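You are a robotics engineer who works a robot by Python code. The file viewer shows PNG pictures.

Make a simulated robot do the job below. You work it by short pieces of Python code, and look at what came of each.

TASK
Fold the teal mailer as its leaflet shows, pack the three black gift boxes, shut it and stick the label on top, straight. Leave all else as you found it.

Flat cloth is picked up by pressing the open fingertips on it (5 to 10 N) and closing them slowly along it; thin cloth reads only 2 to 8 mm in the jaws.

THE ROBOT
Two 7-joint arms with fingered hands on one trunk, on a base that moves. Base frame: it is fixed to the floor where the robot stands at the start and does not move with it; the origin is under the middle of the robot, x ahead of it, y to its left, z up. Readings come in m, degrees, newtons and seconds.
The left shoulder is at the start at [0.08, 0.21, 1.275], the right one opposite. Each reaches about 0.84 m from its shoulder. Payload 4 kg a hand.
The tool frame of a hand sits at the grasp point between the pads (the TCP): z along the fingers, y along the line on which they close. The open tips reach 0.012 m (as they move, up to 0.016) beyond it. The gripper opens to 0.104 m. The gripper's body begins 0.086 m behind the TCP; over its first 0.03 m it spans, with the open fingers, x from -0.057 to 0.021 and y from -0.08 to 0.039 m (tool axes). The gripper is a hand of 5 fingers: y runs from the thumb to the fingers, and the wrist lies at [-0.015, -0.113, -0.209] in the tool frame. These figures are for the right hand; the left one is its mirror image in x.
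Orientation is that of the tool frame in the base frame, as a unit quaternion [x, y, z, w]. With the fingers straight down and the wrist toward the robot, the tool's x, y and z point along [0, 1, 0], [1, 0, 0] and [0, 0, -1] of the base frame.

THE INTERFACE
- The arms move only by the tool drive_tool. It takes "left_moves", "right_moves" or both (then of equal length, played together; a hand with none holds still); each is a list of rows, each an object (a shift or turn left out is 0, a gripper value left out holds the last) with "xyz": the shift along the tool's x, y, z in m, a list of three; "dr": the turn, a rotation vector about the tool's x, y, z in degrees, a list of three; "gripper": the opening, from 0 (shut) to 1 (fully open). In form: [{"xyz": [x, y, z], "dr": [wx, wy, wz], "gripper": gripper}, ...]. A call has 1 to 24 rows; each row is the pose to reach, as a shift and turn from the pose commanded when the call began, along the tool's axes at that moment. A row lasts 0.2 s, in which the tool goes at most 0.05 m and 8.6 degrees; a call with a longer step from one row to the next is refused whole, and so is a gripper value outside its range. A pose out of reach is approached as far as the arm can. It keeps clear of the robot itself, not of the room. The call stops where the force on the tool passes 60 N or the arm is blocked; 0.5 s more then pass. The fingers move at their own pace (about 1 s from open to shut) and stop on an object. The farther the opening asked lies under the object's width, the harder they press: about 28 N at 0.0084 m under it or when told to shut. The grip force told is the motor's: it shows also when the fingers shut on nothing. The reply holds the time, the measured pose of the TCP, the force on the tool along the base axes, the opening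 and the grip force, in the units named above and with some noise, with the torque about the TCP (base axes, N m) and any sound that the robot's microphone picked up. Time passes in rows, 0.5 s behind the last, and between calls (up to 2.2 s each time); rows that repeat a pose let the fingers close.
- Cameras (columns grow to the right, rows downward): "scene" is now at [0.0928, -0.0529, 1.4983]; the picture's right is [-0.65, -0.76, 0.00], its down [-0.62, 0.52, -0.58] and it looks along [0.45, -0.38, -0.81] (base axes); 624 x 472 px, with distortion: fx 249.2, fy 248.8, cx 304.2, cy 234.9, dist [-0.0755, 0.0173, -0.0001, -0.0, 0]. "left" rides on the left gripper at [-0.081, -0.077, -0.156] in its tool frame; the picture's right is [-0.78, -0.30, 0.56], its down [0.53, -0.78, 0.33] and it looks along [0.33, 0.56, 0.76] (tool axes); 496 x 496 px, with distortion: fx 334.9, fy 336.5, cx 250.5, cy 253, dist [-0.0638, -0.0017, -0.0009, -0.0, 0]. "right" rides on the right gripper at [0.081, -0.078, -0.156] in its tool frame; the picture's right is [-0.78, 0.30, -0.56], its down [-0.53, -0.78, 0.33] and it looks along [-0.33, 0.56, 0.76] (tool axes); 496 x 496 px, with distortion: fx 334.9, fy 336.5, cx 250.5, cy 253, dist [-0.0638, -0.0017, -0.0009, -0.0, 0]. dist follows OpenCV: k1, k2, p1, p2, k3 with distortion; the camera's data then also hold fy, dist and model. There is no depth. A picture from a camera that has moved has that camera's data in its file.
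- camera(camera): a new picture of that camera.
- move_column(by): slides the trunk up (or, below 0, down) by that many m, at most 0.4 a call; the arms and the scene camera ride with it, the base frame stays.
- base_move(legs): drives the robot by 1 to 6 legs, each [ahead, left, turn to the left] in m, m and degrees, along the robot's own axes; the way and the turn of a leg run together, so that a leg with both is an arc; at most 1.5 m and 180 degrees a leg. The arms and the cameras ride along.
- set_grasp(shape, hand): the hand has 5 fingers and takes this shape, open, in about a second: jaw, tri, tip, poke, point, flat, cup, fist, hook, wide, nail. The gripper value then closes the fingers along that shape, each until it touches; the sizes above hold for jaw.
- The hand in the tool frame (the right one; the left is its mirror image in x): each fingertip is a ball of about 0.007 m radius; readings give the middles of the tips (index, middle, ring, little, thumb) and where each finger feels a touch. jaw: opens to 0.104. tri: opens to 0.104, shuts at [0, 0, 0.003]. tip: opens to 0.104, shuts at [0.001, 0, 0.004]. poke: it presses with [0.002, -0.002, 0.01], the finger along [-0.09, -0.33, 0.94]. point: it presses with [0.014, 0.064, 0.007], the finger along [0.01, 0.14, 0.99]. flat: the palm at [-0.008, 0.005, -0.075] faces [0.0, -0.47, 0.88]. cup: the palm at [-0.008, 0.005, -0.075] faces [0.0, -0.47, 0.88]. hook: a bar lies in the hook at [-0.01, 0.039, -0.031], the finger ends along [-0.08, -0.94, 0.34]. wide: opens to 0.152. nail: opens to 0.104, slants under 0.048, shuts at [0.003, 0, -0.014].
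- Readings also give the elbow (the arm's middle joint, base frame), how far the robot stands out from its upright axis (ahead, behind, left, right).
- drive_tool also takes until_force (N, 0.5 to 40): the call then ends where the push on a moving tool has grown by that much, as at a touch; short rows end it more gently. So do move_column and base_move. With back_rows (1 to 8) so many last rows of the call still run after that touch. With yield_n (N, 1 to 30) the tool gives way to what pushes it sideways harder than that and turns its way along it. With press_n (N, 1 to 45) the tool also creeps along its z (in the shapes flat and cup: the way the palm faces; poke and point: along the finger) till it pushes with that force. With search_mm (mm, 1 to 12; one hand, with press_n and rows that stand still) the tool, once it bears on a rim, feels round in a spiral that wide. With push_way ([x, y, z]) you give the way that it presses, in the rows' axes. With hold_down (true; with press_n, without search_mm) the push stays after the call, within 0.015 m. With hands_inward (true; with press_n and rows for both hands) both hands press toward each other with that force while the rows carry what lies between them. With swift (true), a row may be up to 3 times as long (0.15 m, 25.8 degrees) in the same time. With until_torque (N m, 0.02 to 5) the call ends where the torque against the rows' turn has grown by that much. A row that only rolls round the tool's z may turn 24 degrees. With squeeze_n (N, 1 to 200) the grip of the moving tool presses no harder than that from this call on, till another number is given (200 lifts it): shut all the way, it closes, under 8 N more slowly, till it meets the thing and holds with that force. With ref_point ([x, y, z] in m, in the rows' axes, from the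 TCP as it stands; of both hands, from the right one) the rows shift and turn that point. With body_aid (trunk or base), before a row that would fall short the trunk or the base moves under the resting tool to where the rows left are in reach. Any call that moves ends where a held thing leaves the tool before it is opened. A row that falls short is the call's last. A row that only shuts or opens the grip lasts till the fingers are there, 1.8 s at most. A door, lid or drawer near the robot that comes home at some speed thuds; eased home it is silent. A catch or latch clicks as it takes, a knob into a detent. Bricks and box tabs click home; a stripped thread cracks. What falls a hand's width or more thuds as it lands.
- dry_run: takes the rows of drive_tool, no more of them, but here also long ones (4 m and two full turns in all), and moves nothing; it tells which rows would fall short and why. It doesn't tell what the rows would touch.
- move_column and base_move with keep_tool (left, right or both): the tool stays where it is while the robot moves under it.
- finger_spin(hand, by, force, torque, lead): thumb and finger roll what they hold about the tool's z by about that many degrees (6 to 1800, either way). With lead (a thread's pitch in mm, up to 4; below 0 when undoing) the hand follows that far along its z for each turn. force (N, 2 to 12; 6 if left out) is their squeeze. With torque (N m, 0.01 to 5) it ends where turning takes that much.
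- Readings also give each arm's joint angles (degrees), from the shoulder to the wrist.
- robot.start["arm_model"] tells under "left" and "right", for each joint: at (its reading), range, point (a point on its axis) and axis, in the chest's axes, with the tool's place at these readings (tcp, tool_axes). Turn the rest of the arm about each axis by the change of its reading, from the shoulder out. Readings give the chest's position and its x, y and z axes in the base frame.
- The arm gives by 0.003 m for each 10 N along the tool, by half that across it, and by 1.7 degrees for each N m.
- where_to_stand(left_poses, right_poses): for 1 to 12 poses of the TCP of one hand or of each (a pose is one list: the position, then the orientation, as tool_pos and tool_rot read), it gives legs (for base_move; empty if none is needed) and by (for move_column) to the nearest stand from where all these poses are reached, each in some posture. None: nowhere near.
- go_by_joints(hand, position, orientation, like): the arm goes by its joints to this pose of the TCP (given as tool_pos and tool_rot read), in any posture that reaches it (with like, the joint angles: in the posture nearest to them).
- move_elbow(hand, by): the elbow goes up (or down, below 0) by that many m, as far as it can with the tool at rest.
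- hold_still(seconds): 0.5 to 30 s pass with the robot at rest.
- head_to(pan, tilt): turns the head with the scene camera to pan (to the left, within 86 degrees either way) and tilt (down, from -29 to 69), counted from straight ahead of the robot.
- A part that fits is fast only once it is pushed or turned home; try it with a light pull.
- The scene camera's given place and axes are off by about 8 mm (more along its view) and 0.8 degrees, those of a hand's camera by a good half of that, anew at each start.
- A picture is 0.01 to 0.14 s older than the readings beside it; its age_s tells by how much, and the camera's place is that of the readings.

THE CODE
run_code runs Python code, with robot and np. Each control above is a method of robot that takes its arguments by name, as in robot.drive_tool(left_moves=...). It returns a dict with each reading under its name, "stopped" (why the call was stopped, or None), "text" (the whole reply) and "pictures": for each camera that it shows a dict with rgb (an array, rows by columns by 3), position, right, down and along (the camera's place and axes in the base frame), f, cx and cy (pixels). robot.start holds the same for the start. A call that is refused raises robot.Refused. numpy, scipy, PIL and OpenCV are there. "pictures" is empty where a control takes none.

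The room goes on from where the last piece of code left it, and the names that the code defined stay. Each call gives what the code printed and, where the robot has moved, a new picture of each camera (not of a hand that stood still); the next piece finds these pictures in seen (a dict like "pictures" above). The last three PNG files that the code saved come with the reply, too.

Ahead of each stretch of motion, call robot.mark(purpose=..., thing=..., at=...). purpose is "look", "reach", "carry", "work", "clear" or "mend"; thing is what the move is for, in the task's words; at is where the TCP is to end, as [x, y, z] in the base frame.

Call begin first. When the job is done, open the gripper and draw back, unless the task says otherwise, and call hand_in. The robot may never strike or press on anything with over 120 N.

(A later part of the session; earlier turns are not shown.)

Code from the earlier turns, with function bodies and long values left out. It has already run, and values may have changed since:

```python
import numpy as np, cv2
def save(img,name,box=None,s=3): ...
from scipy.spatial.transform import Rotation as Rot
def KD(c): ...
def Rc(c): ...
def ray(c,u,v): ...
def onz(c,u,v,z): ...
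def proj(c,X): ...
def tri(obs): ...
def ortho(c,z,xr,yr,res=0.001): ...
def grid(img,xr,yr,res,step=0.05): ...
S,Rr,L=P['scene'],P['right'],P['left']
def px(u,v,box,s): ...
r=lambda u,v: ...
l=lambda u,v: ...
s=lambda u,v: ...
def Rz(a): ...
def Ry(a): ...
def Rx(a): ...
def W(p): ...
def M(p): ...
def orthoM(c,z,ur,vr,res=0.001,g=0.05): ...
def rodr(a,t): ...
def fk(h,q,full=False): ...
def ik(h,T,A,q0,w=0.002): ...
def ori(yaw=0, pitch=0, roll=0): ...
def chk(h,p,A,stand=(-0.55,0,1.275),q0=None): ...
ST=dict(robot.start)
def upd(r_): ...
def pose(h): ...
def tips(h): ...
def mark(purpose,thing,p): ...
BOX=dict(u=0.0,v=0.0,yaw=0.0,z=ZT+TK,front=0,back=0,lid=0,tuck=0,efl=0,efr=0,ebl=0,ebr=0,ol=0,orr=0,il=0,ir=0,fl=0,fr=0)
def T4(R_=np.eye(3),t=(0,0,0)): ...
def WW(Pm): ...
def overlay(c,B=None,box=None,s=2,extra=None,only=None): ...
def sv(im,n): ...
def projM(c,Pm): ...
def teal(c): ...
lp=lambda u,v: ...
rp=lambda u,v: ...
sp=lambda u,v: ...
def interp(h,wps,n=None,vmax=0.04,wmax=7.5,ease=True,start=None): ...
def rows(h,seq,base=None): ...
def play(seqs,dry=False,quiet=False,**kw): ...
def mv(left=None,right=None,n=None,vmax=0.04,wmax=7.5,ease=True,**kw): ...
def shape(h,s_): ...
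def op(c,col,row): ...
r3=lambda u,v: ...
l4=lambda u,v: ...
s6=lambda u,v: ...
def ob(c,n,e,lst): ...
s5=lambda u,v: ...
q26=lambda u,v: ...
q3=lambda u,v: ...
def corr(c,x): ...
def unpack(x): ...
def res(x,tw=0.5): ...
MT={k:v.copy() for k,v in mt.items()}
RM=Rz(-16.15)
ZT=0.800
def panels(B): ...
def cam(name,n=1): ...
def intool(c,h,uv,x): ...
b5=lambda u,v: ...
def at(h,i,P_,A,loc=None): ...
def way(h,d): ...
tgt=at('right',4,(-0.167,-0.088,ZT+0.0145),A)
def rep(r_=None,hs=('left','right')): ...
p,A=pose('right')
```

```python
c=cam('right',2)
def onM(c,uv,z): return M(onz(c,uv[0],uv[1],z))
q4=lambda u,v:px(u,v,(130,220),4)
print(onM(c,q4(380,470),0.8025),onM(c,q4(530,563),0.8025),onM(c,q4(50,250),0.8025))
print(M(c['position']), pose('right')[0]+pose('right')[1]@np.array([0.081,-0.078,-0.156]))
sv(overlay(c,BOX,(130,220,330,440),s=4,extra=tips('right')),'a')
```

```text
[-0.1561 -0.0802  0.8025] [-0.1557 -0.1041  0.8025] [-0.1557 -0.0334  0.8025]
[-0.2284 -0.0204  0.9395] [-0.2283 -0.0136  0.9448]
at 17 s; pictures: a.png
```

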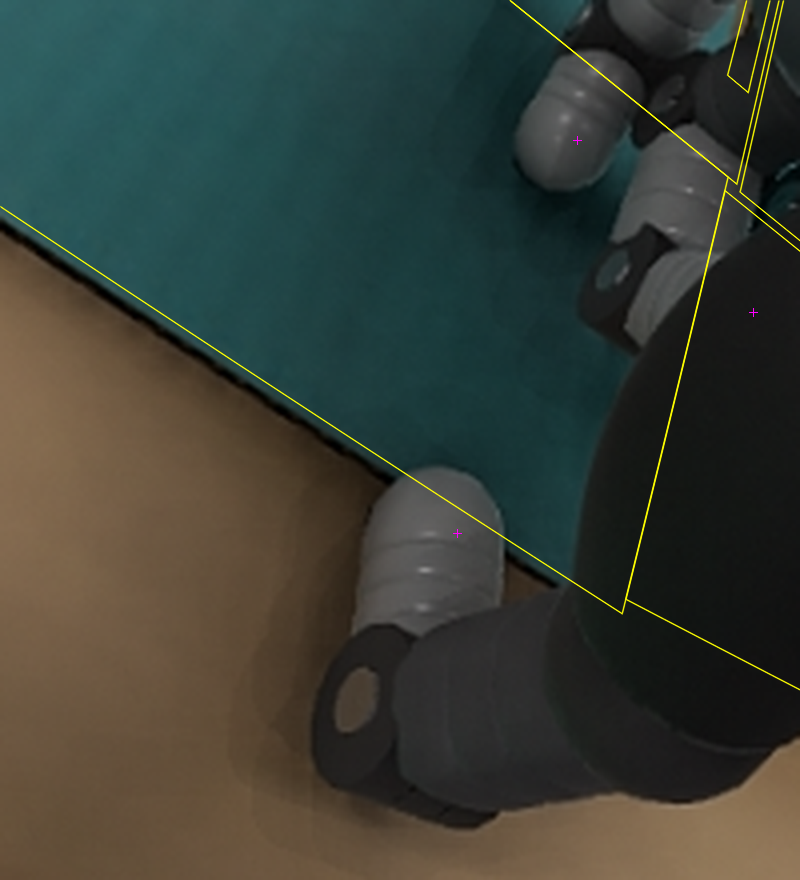

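```python
def toolray(c,h,uv,pp,AA):
    o,d=ray(c,*uv); return AA.T@(o-pp),AA.T@d
pp=np.array(robot.start['right_tool_pos']);AA=Rot.from_quat(robot.start['right_tool_rot']).as_matrix()
c0=corr(Rr,MT['right'])
def ptx(c,uv,x,pp,AA):
    o,d=toolray(c,'right',uv,pp,AA); return o+d*(x-o[0])/d[0]
for w in (0.004,0.005,0.006,0.007):
    print(w,ptx(c0,q3(110,855),w,pp,AA),ptx(c0,q3(174,865),-w,pp,AA))
print('ball',ptx(c0,q3(147,812),0,pp,AA),'IP',ptx(c0,q3(176,742),0.008,pp,AA))
save(Rr['rgb'],'a.png',(170,370,260,450),10)
cl=cam('left',4); save(cl['rgb'],'b.png',(170,200,310,420),5)
```

```text
0.004 [ 0.004  -0.0685  0.0022] [-0.004  -0.0668 -0.0031]
0.005 [ 0.005  -0.0686 -0.0001] [-0.005  -0.0667 -0.0011]
0.006 [ 0.006  -0.0687 -0.0023] [-0.006  -0.0665  0.0008]
0.007 [ 0.007  -0.0689 -0.0046] [-0.007  -0.0664  0.0028]
ball [ 0.     -0.0608  0.0036] IP [ 0.008  -0.0529 -0.0147]
at 17 s; pictures: a.png, b.png
```

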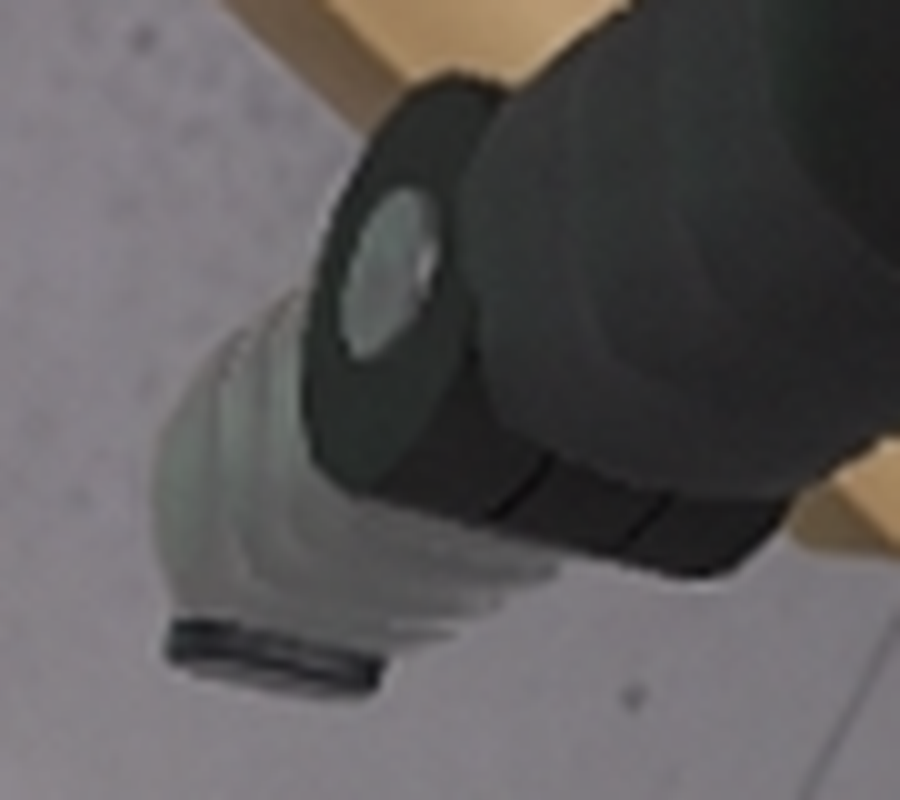

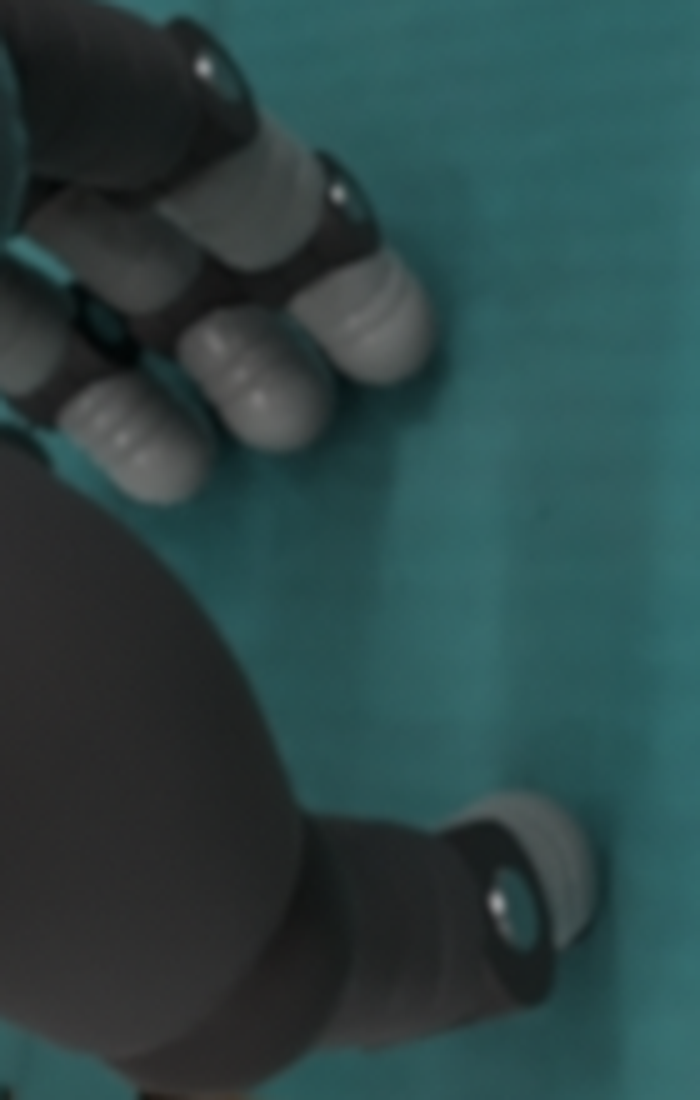

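```python
TH_OPEN=np.array([-0.0004,-0.059,0.0011])
A=ori(4,15); p,A0=pose('right')
tgt=at('right',4,(-0.1665,-0.088,0.8125),A,TH_OPEN)
mark('mend','teal mailer front wall',tgt)
mv(right=[((p+tgt)/2+(0,0,0.012),ori(4,10),0.7),(tgt,A,1.0),(tgt+(0,0,-0.0005),A,1.0)],n=5,quiet=True)
print(tips('right')[[0,4]],ST['right_fingertips'][4])
p,_=pose('right')
r_=play({'right':[(p,A,None)]*6},press_n=2.0,push_way=way('right',(0,0,-1)))
print(tips('right')[[0,4]],ST['right_fingertips'][4])
```

```text
[[-0.0537 -0.0801  0.8389]
 [-0.1662 -0.0869  0.8094]] [0.0006, -0.059, 0.001]
t 19.8 stopped: None
  > right_touch: [-, -, -, -, [0.0028, -0.0676, 0.0074]]
  right p [-0.1095 -0.0837  0.8244] z [ 0.26  0.02 -0.97] y [0.96 0.07 0.26] F [0.5 0.  2.4] op 0.0914 gf 0.1 q [ 28 -31 -35 106 -21 -28   5]
[[-0.0534 -0.0789  0.8376]
 [-0.1668 -0.0879  0.8083]] [-0.0002, -0.0597, 0.0006]
at 20 s; pictures: scene, right
```

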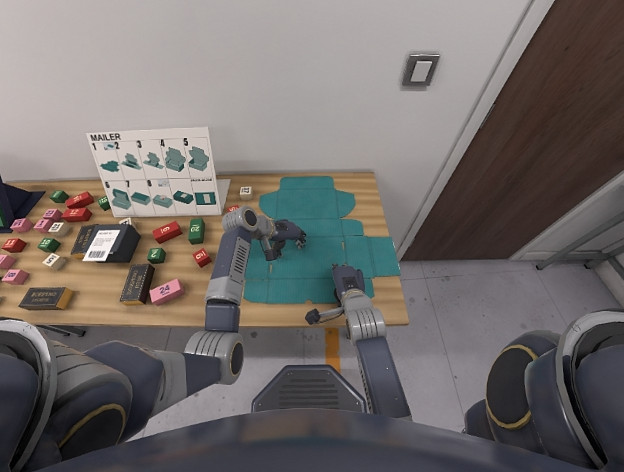

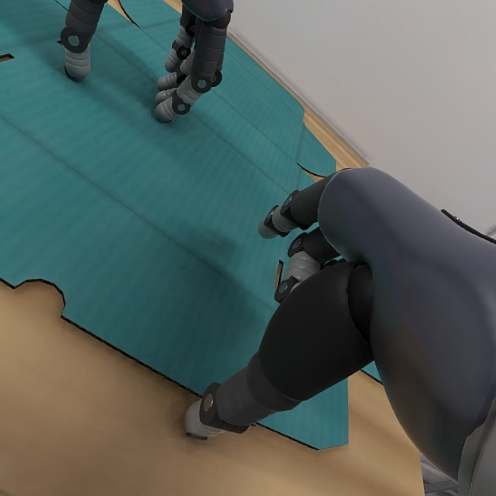

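```python
mark('work','teal mailer front wall',pose('right')[0]+(0.01,0,0.02))
p,A=pose('right')
r_=play({'right':[(p+(0,0,0.0005),A,None)]*7},press_n=4,push_way=way('right',(1,0,0)))
print(tips('right')[[4]],ST['right_fingertips'][4])
save(cam('right',2)['rgb'],'a.png',(130,340,290,470),5)
```

```text
t 21.6 stopped: None
  > right_touch: [-, -, -, -, [0.0025, -0.0583, 0.0086]]
  right p [-0.1036 -0.0845  0.8235] z [ 0.26  0.02 -0.97] y [0.96 0.06 0.26] F [-1.8 -0.4  1.9] op 0.0873 gf 0.1 q [ 29 -30 -36 106 -21 -29   5]
[[-0.1578 -0.0866  0.8081]] [0.0015, -0.0564, 0.0009]
at 22 s; pictures: scene, right, a.png
```

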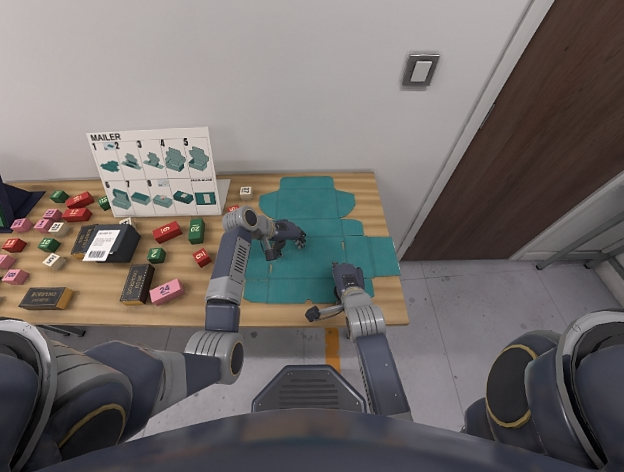

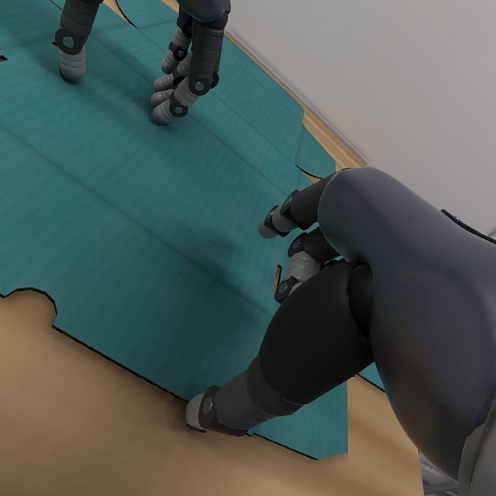

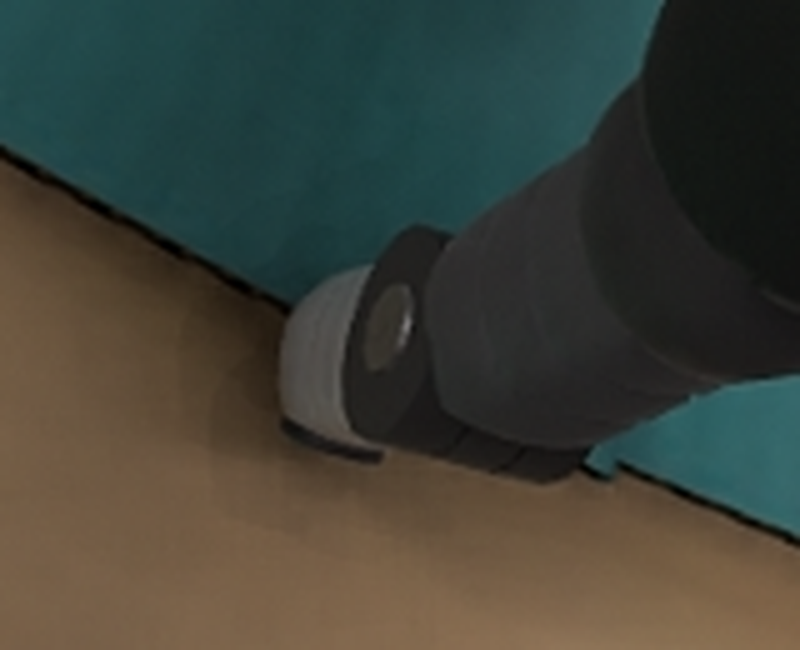

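```python
p,A=pose('right'); RW=0.0785
def arc(t): t=np.radians(t); return np.array([RW*(1-np.cos(t)),0,RW*np.sin(t)])
seq=[(p+arc(t),A,None) for t in (0,0,0,1,2.5,5,8,12,16,21,26,30)]
r_=play({'right':seq},press_n=4,push_way=way('right',(np.cos(0.15),0,-np.sin(0.15))))
print(tips('right')[[4]],ST['right_fingertips'][4])
sv(overlay(cam('right',2),dict(BOX,front=30),s=2,only=['front','floor']),'a')
```

```text
t 26.9 stopped: None
  right p [-0.0841 -0.0854  0.8636] z [ 0.26  0.02 -0.96] y [0.96 0.07 0.26] F [ 0.5  0.6 -0.8] op 0.0924 gf 0.2 q [ 30 -26 -41 111 -21 -39   6]
[[-0.142  -0.0884  0.8464]] [0.001, -0.0605, 0.0012]
at 27 s; pictures: scene, right, a.png
```

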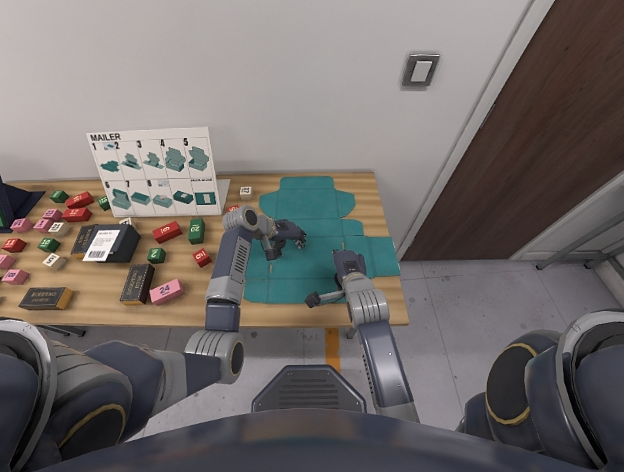

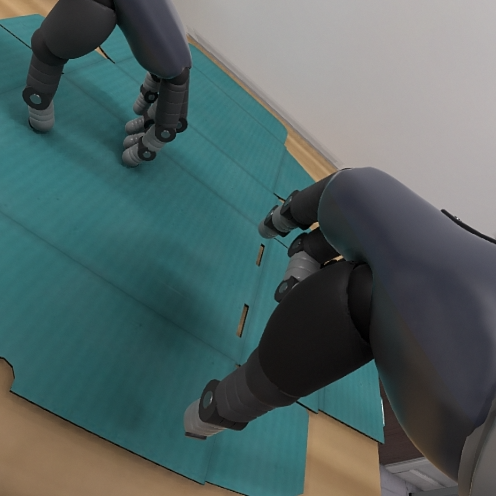

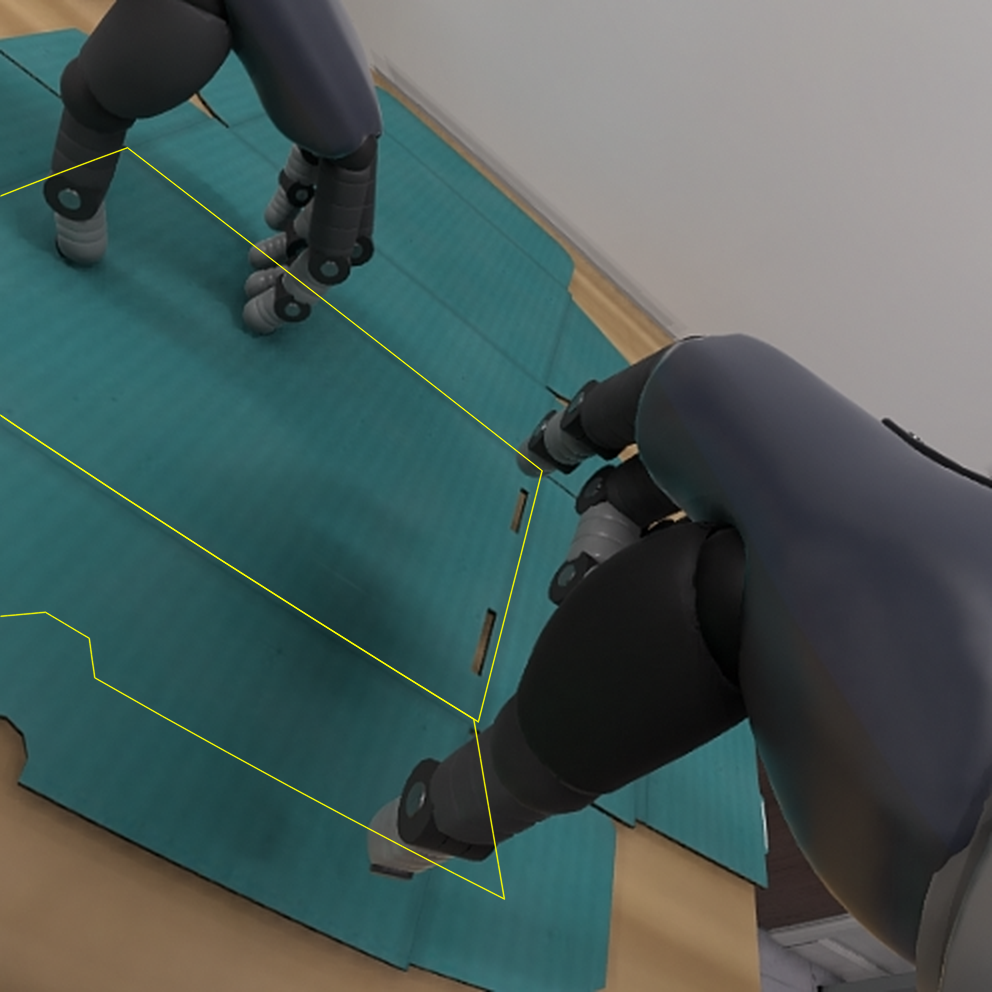

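```python
c=cam('right',3)
sv(overlay(c,BOX,(0,250,400,496),s=3.5),'a')
save(c['rgb'],'b.png',(0,300,330,496),4)
print(r_['text'])
```

```text
time: 26.9
left_tool_pos: [0.6081, -0.3376, 0.816]
left_tool_rot: [0.992, 0.124, 0.0, -0.001]
left_force: [-0.5, 0.8, 9.4]
left_still pressing with: 8
left_ft_torque: [0.25, 0.13, -0.01]
left_opening: 0.0527
left_finger_force: 0.1
left_shape: jaw
left_fingertips: [[-0.0063, 0.0329, 0.0039], [0.011, 0.0336, 0.004], [0.0271, 0.0338, -0.0001], [0.0426, 0.0348, -0.0127], [0.0002, -0.034, 0.0042]]
left_touch: [[-0.0097, 0.0353, 0.0122], [0.0077, 0.0331, 0.0122], -, -, [-0.004, -0.038, 0.0116]]
left_joint angles: [-18.4, 23.0, 15.5, 70.2, 25.5, -72.5, -60.5]
left_elbow: [0.3123, -0.1258, 0.9931]
right_tool_pos: [0.469, -0.4452, 0.8636]
right_tool_rot: [0.771, 0.622, 0.085, 0.103]
right_force: [0.6, 0.4, -0.8]
right_ft_torque: [0.01, 0.04, -0.02]
right_opening: 0.0924
right_finger_force: 0.2
right_shape: nail
right_fingertips: [[0.0009, 0.0578, 0.0019], [-0.0092, -0.0035, -0.047], [-0.0249, -0.007, -0.0543], [-0.0375, -0.0086, -0.0621], [0.001, -0.0605, 0.0012]]
right_joint angles: [30.5, -25.5, -41.1, 110.6, -21.1, -38.6, 6.1]
right_elbow: [0.0097, -0.3755, 1.0104]
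right joints allow a turn about the tool's z of: [0.0, -290.0]
trunk travel left (down, up): [-0.651, 0.189]
robot x, y, heading: [0.0985, -0.2396, -15.9]
stands out: [0.586, 0.27, 0.292, 0.299]
chest position: [0.0979, -0.2448, 1.2756]
chest axes: [[0.9617, -0.274, -0.0007], [0.274, 0.9617, 0.0001], [0.0007, -0.0003, 1.0]]
head pan, tilt: [-0.1, 55.9]
at 30 s; pictures: a.png, b.png
```

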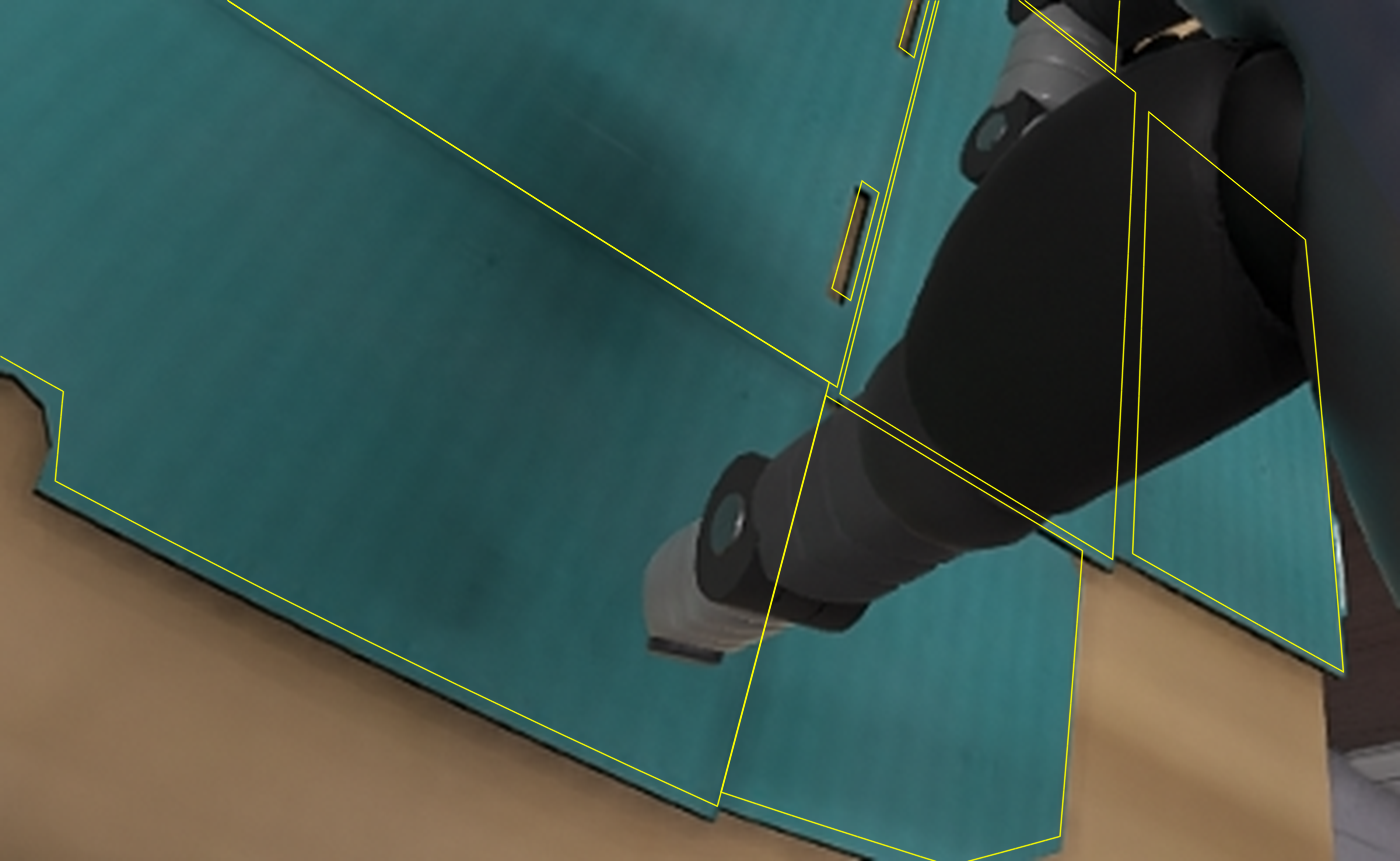

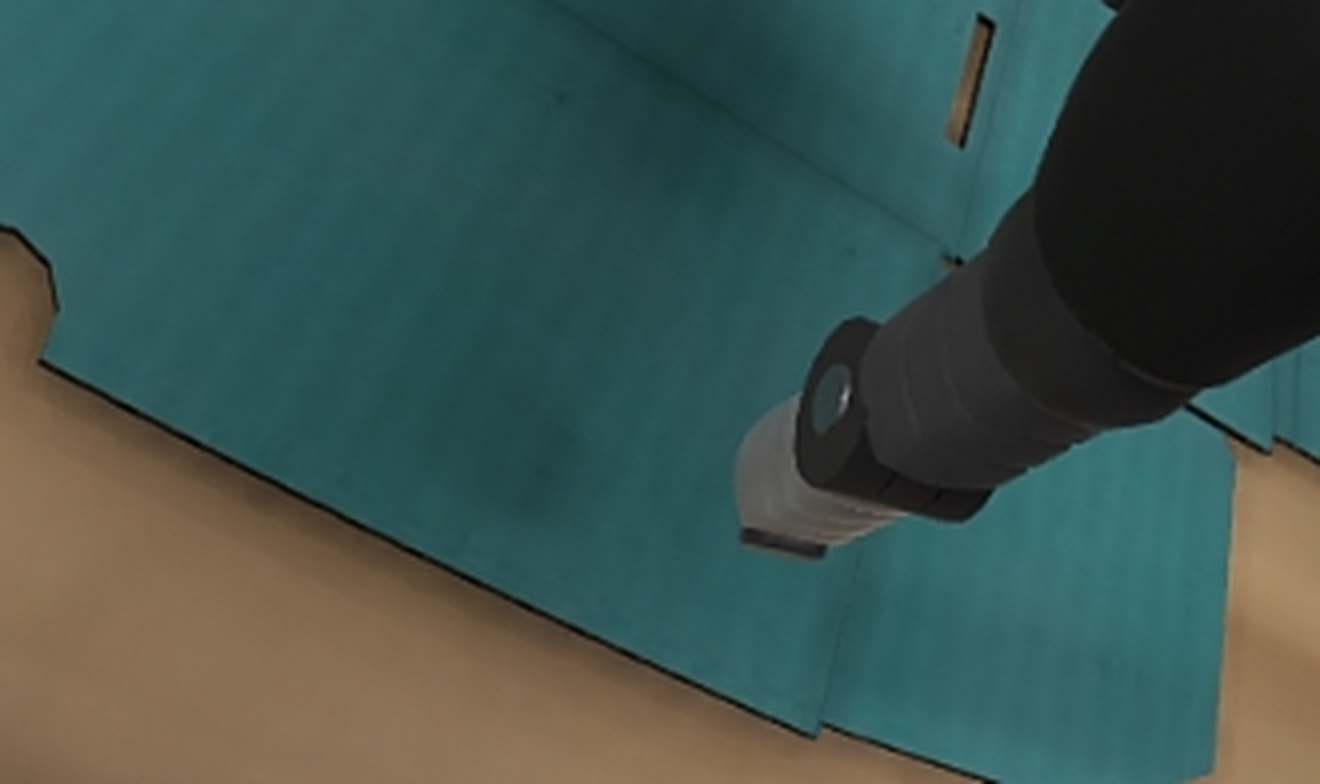

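```python
A=ori(2,6)
tgt=at('right',4,(-0.170,-0.088,0.817),A,(0.0006,-0.036,-0.011))
mark('mend','teal mailer front wall',tgt)
mv(right=[(tgt+(0.01,0,0.025),ori(3,9),0.54),(tgt,A,0.54)],n=6)
print(tips('right')[[0,4]],ST['right_fingertips'])
cR=cam('right',3)
sv(overlay(cR,None,(190,190,340,440),s=5,extra=tips('right')),'a')
```

```text
t 31.4 stopped: None
  right p [-0.1328 -0.0853  0.8077] z [ 0.1  0.  -1. ] y [0.99 0.03 0.1 ] F [ 0.1 -0.3  0.6] op 0.0578 gf 0.0 q [ 29 -30 -38 107 -24 -40   8]
[[-0.1052 -0.0836  0.8172]
 [-0.1639 -0.0861  0.81  ]] [[0.0007, 0.0285, -0.0067], [-0.0097, -0.0032, -0.0501], [-0.0246, -0.0074, -0.0576], [-0.0359, -0.0079, -0.0637], [0.0003, -0.0307, -0.0054]]
at 31 s; pictures: scene, right, a.png
```

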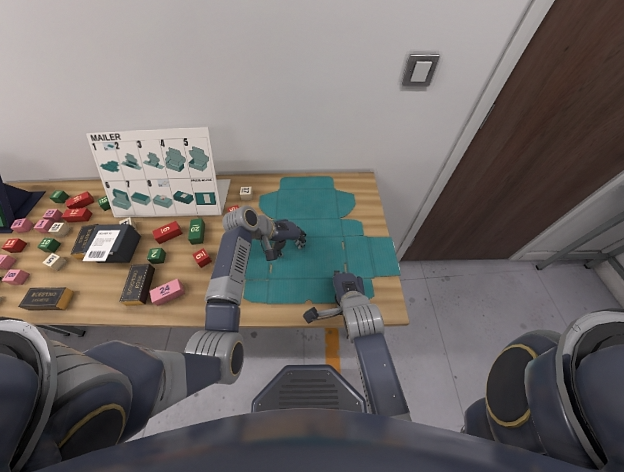

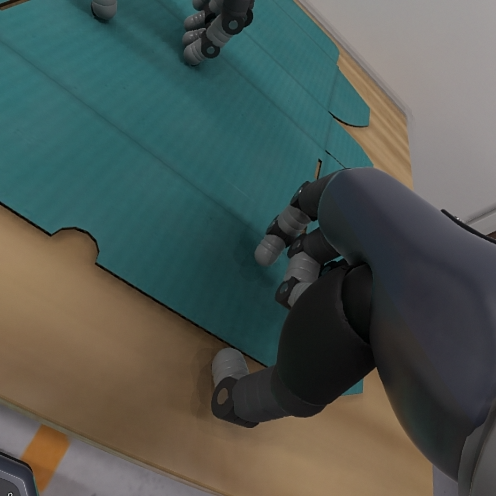

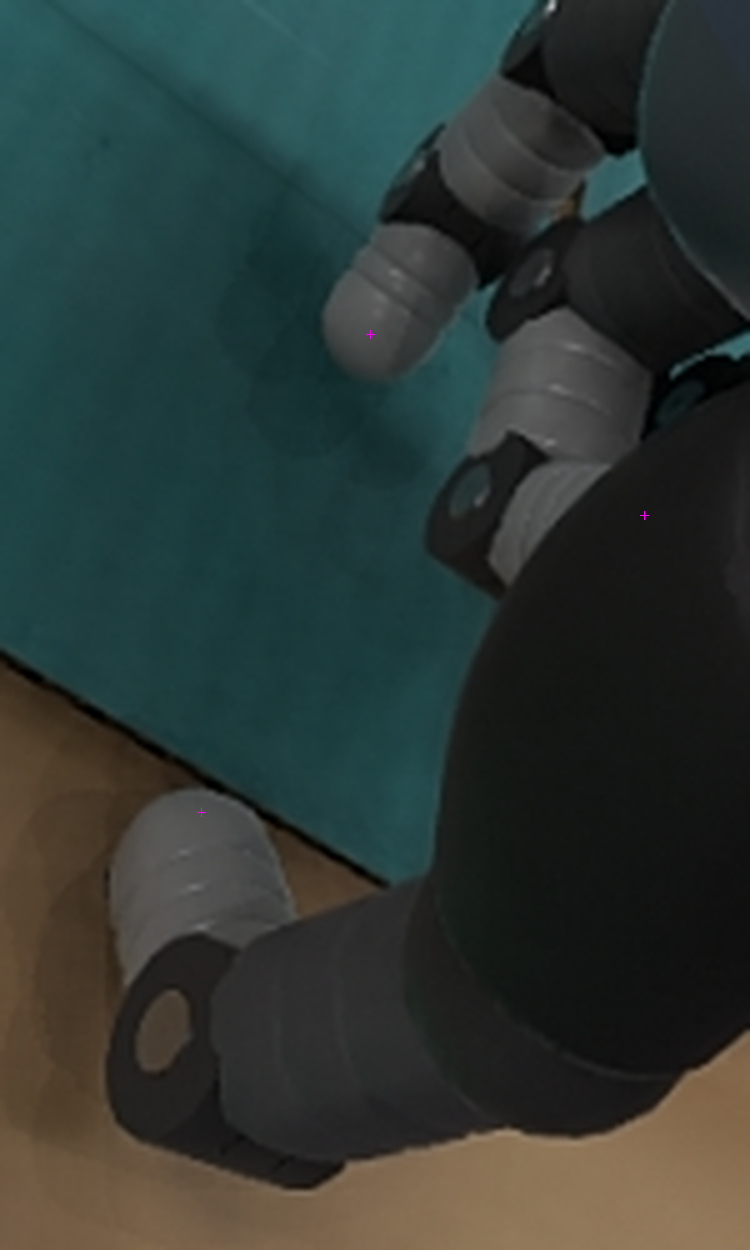

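```python
p,A=pose('right')
mark('work','teal mailer front wall',p+(0.01,0,0))
seq=[(p,A,None)]*4+[(p+(0.0015*i,0,0),A,None) for i in range(1,7)]
r_=play({'right':seq},press_n=2.5,push_way=way('right',(0,0,-1)))
print(tips('right')[[0,4]],ST['right_fingertips'][4])
cR=cam('right',3)
sv(overlay(cR,None,(150,290,310,440),s=6,extra=tips('right')),'a')
```

```text
t 33.9 stopped: None
  > right_touch: [-, -, -, -, [-0.0038, -0.0335, -0.0002]]
  right p [-0.1251 -0.0875  0.804 ] z [ 0.1  0.  -1. ] y [0.99 0.03 0.1 ] F [-0.3 -0.5  1.7] op 0.0557 gf 0.1 q [ 30 -28 -39 105 -23 -40   9]
[[-0.0906 -0.0866  0.8153]
 [-0.1618 -0.0887  0.81  ]] [0.0001, -0.0359, -0.0096]
at 34 s; pictures: scene, right, a.png
```

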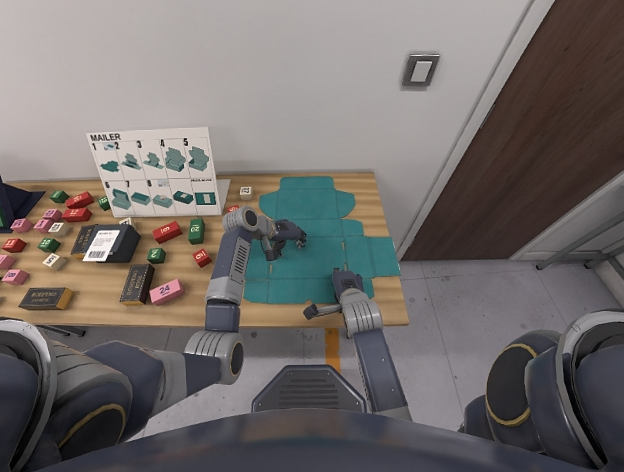

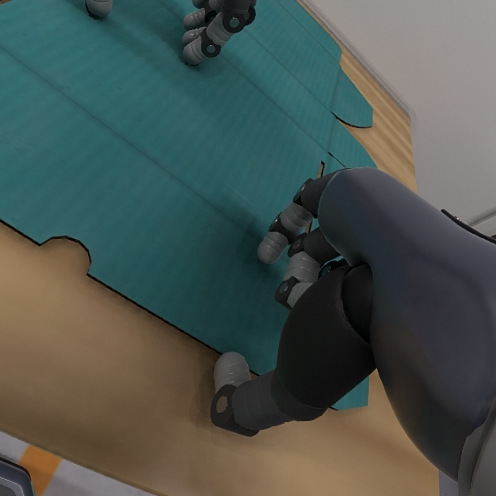

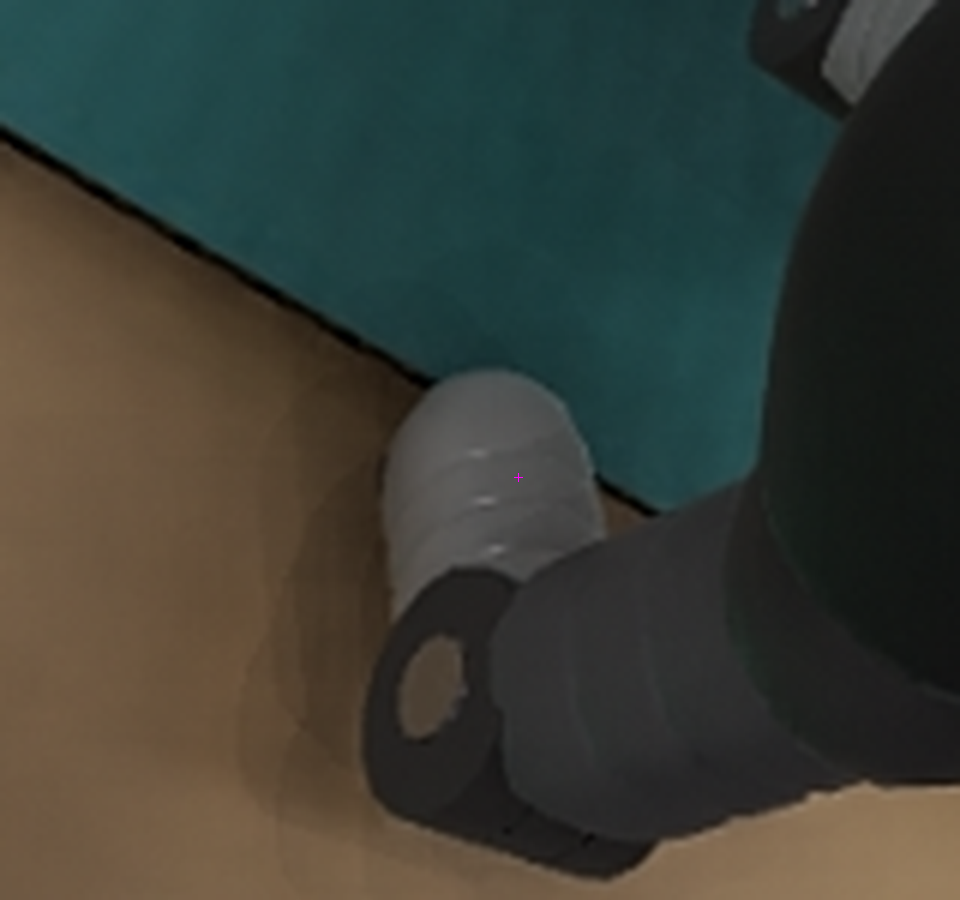

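```python
p,A=pose('right')
seq=[(p+(0.001*i,0,0),A,None) for i in (0.5,1.5,2.5,3.5,4.5,5.5,6,6)]
r_=play({'right':seq},press_n=3,push_way=way('right',(0,0,-1)))
print(tips('right')[[0,4]],ST['right_fingertips'][4]); rep(None,('left',))
cR=cam('right',3)
sv(overlay(cR,BOX,(60,230,330,440),s=4.5,extra=tips('right')),'a')
```

```text
t 36.0 stopped: None
  > right_touch: [-, -, -, -, [0.0002, -0.034, -0.0023]]
  right p [-0.1204 -0.0866  0.8039] z [ 0.09 -0.   -1.  ] y [1.   0.03 0.09] F [-3.4  0.5  2.4] op 0.0559 gf 0.1 q [ 30 -27 -40 105 -23 -42   9]
[[-0.0858 -0.0856  0.815 ]
 [-0.1578 -0.0878  0.8094]] [0.0, -0.0368, -0.009]
  left p [0.0192 0.0557 0.8149] z [ 0. -0. -1.] y [ 0.5  -0.86  0.01] F [-0.2  0.6  7.2] op 0.0515 gf 0.0 q [-18  23  16  70  26 -72 -61]
at 36 s; pictures: scene, right, a.png
```

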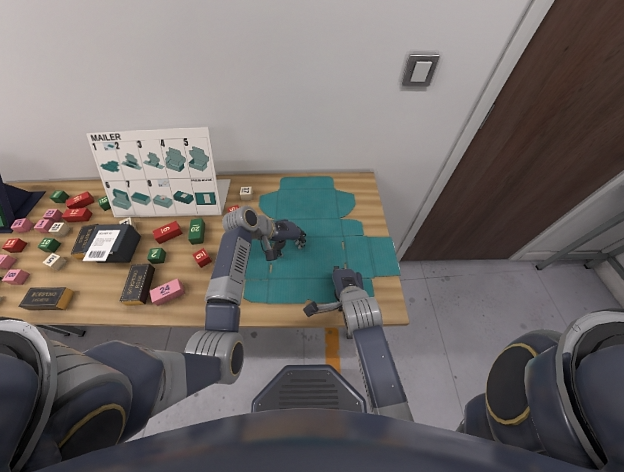

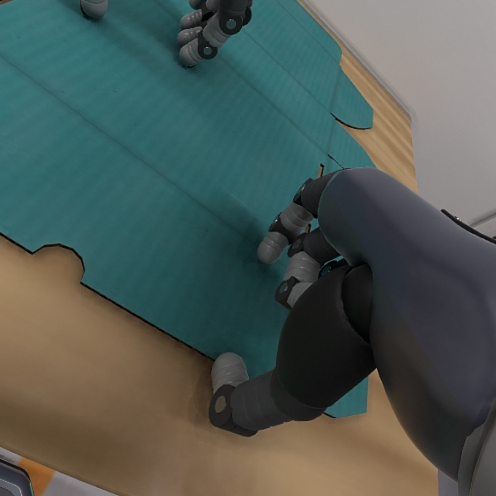

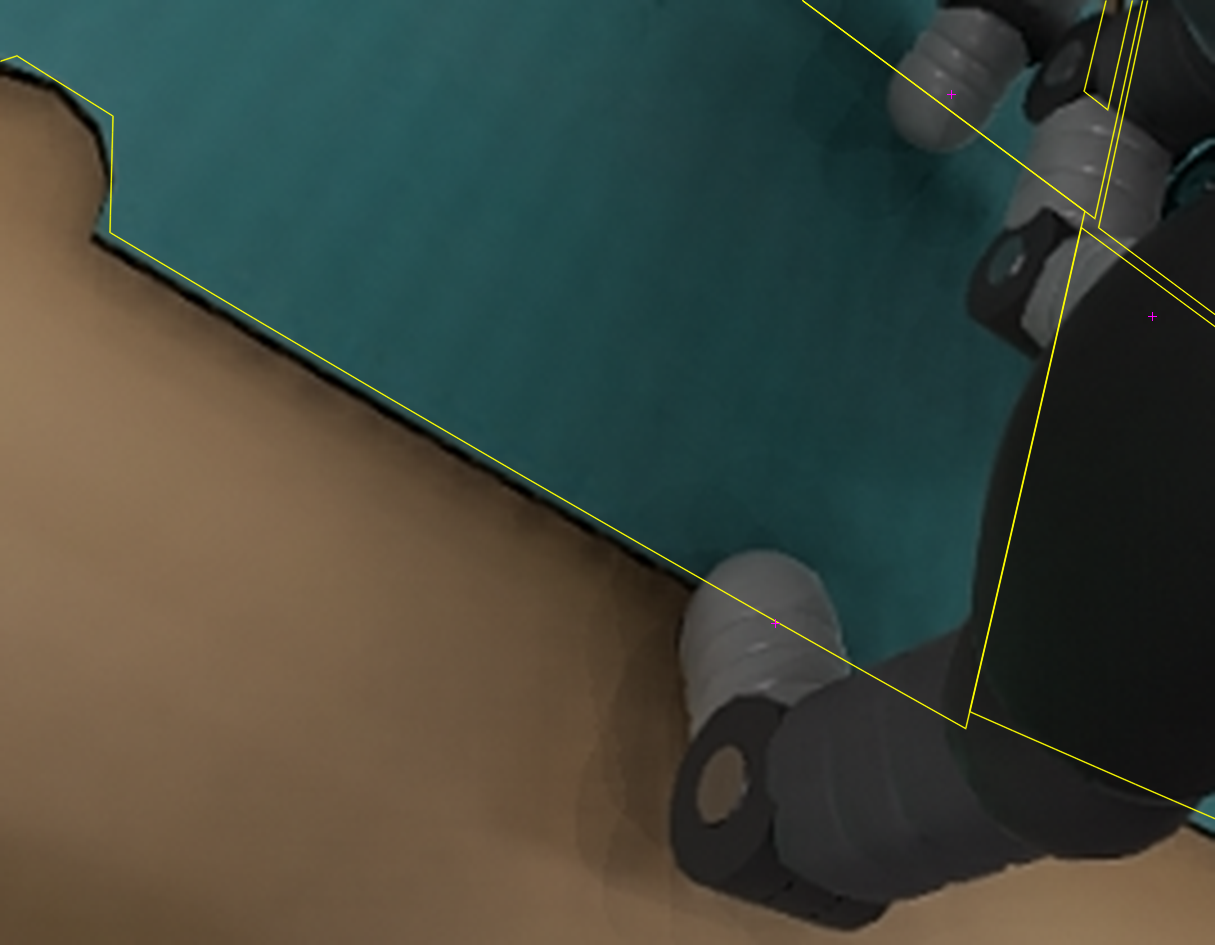

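```python
p,A=pose('right'); P0=p.copy()
mark('work','teal mailer front wall',p+arc(15))
seq=[(p+arc(t),A,None) for t in (0.7,2,4,7,11,15)]
r_=play({'right':seq},press_n=3.5,push_way=way('right',(1,0,-0.1)))
print(tips('right')[[0,4]],ST['right_fingertips'][4])
cR=cam('right',2)
sv(overlay(cR,dict(BOX,front=15),(0,200,400,496),s=3,only=['front']),'a')
```

```text
t 37.6 stopped: None
  right p [-0.1143 -0.0863  0.8241] z [ 0.1 -0.  -1. ] y [0.99 0.03 0.1 ] F [ 0.5 -0.6 -0.2] op 0.0555 gf 0.0 q [ 31 -26 -41 108 -23 -46   9]
[[-0.0798 -0.0854  0.8354]
 [-0.151  -0.0875  0.8292]] [0.0, -0.036, -0.0087]
at 38 s; pictures: scene, right, a.png
```

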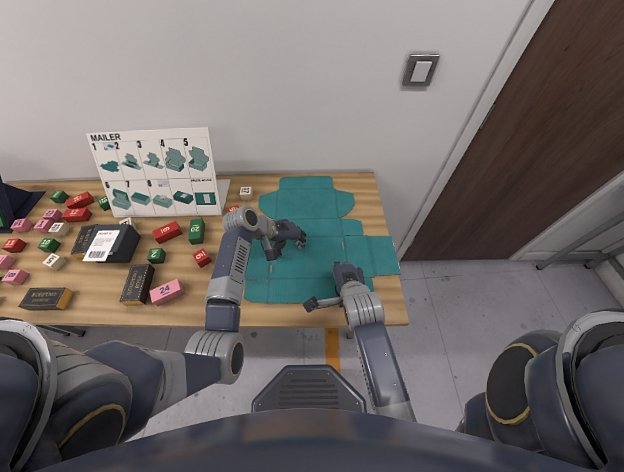

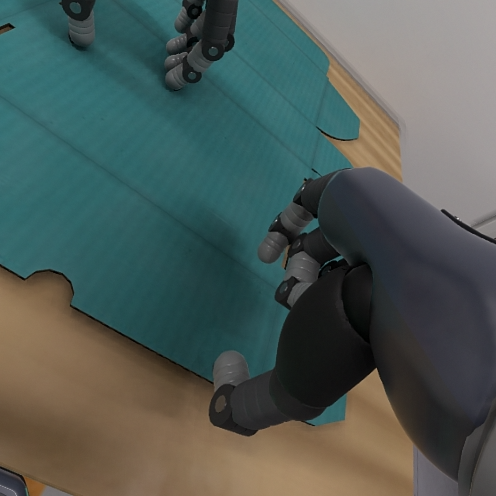

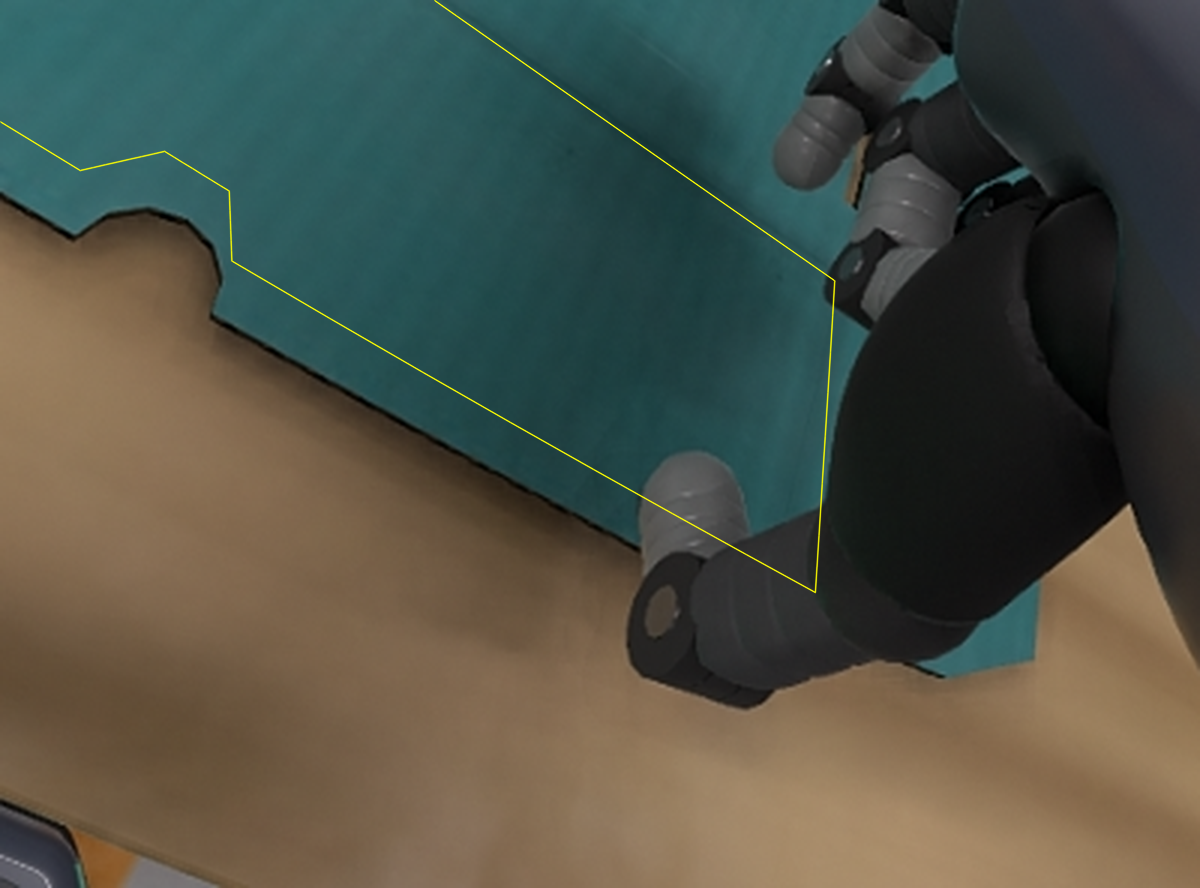

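```python
cR=cam('right',4)
im=overlay(cR,dict(BOX,front=0),(0,100,400,460),s=3.5)
sv(im,'a')
q35=lambda u,v:px(u,v,(0,200),3)
for nm,uv,m in (('notchL',q35(74,236),(-.1554,.0109)),('notchR',q35(212,314),(-.1554,-.0109)),('ear',q35(1034,658),(-.1356,-.1918)),('ear2',q35(944,675),(-.149,-.167))):
    for z in (0.8025,0.806,0.81): print(nm,z,onM(cR,uv,z)[:2]-m)
```

```text
notchL 0.8025 [ 0.0025 -0.0012]
notchL 0.806 [ 0.0013 -0.0017]
notchL 0.81 [-0.0001 -0.0024]
notchR 0.8025 [ 0.0027 -0.002 ]
notchR 0.806 [ 0.0015 -0.002 ]
notchR 0.81 [ 0.0001 -0.0022]
ear 0.8025 [ 0.0025 -0.0048]
ear 0.806 [ 0.0009 -0.001 ]
ear 0.81 [-0.001   0.0034]
ear2 0.8025 [ 0.0028 -0.0035]
ear2 0.806 [ 0.0014 -0.0003]
ear2 0.81 [-0.0002  0.0034]
at 38 s; pictures: a.png
```

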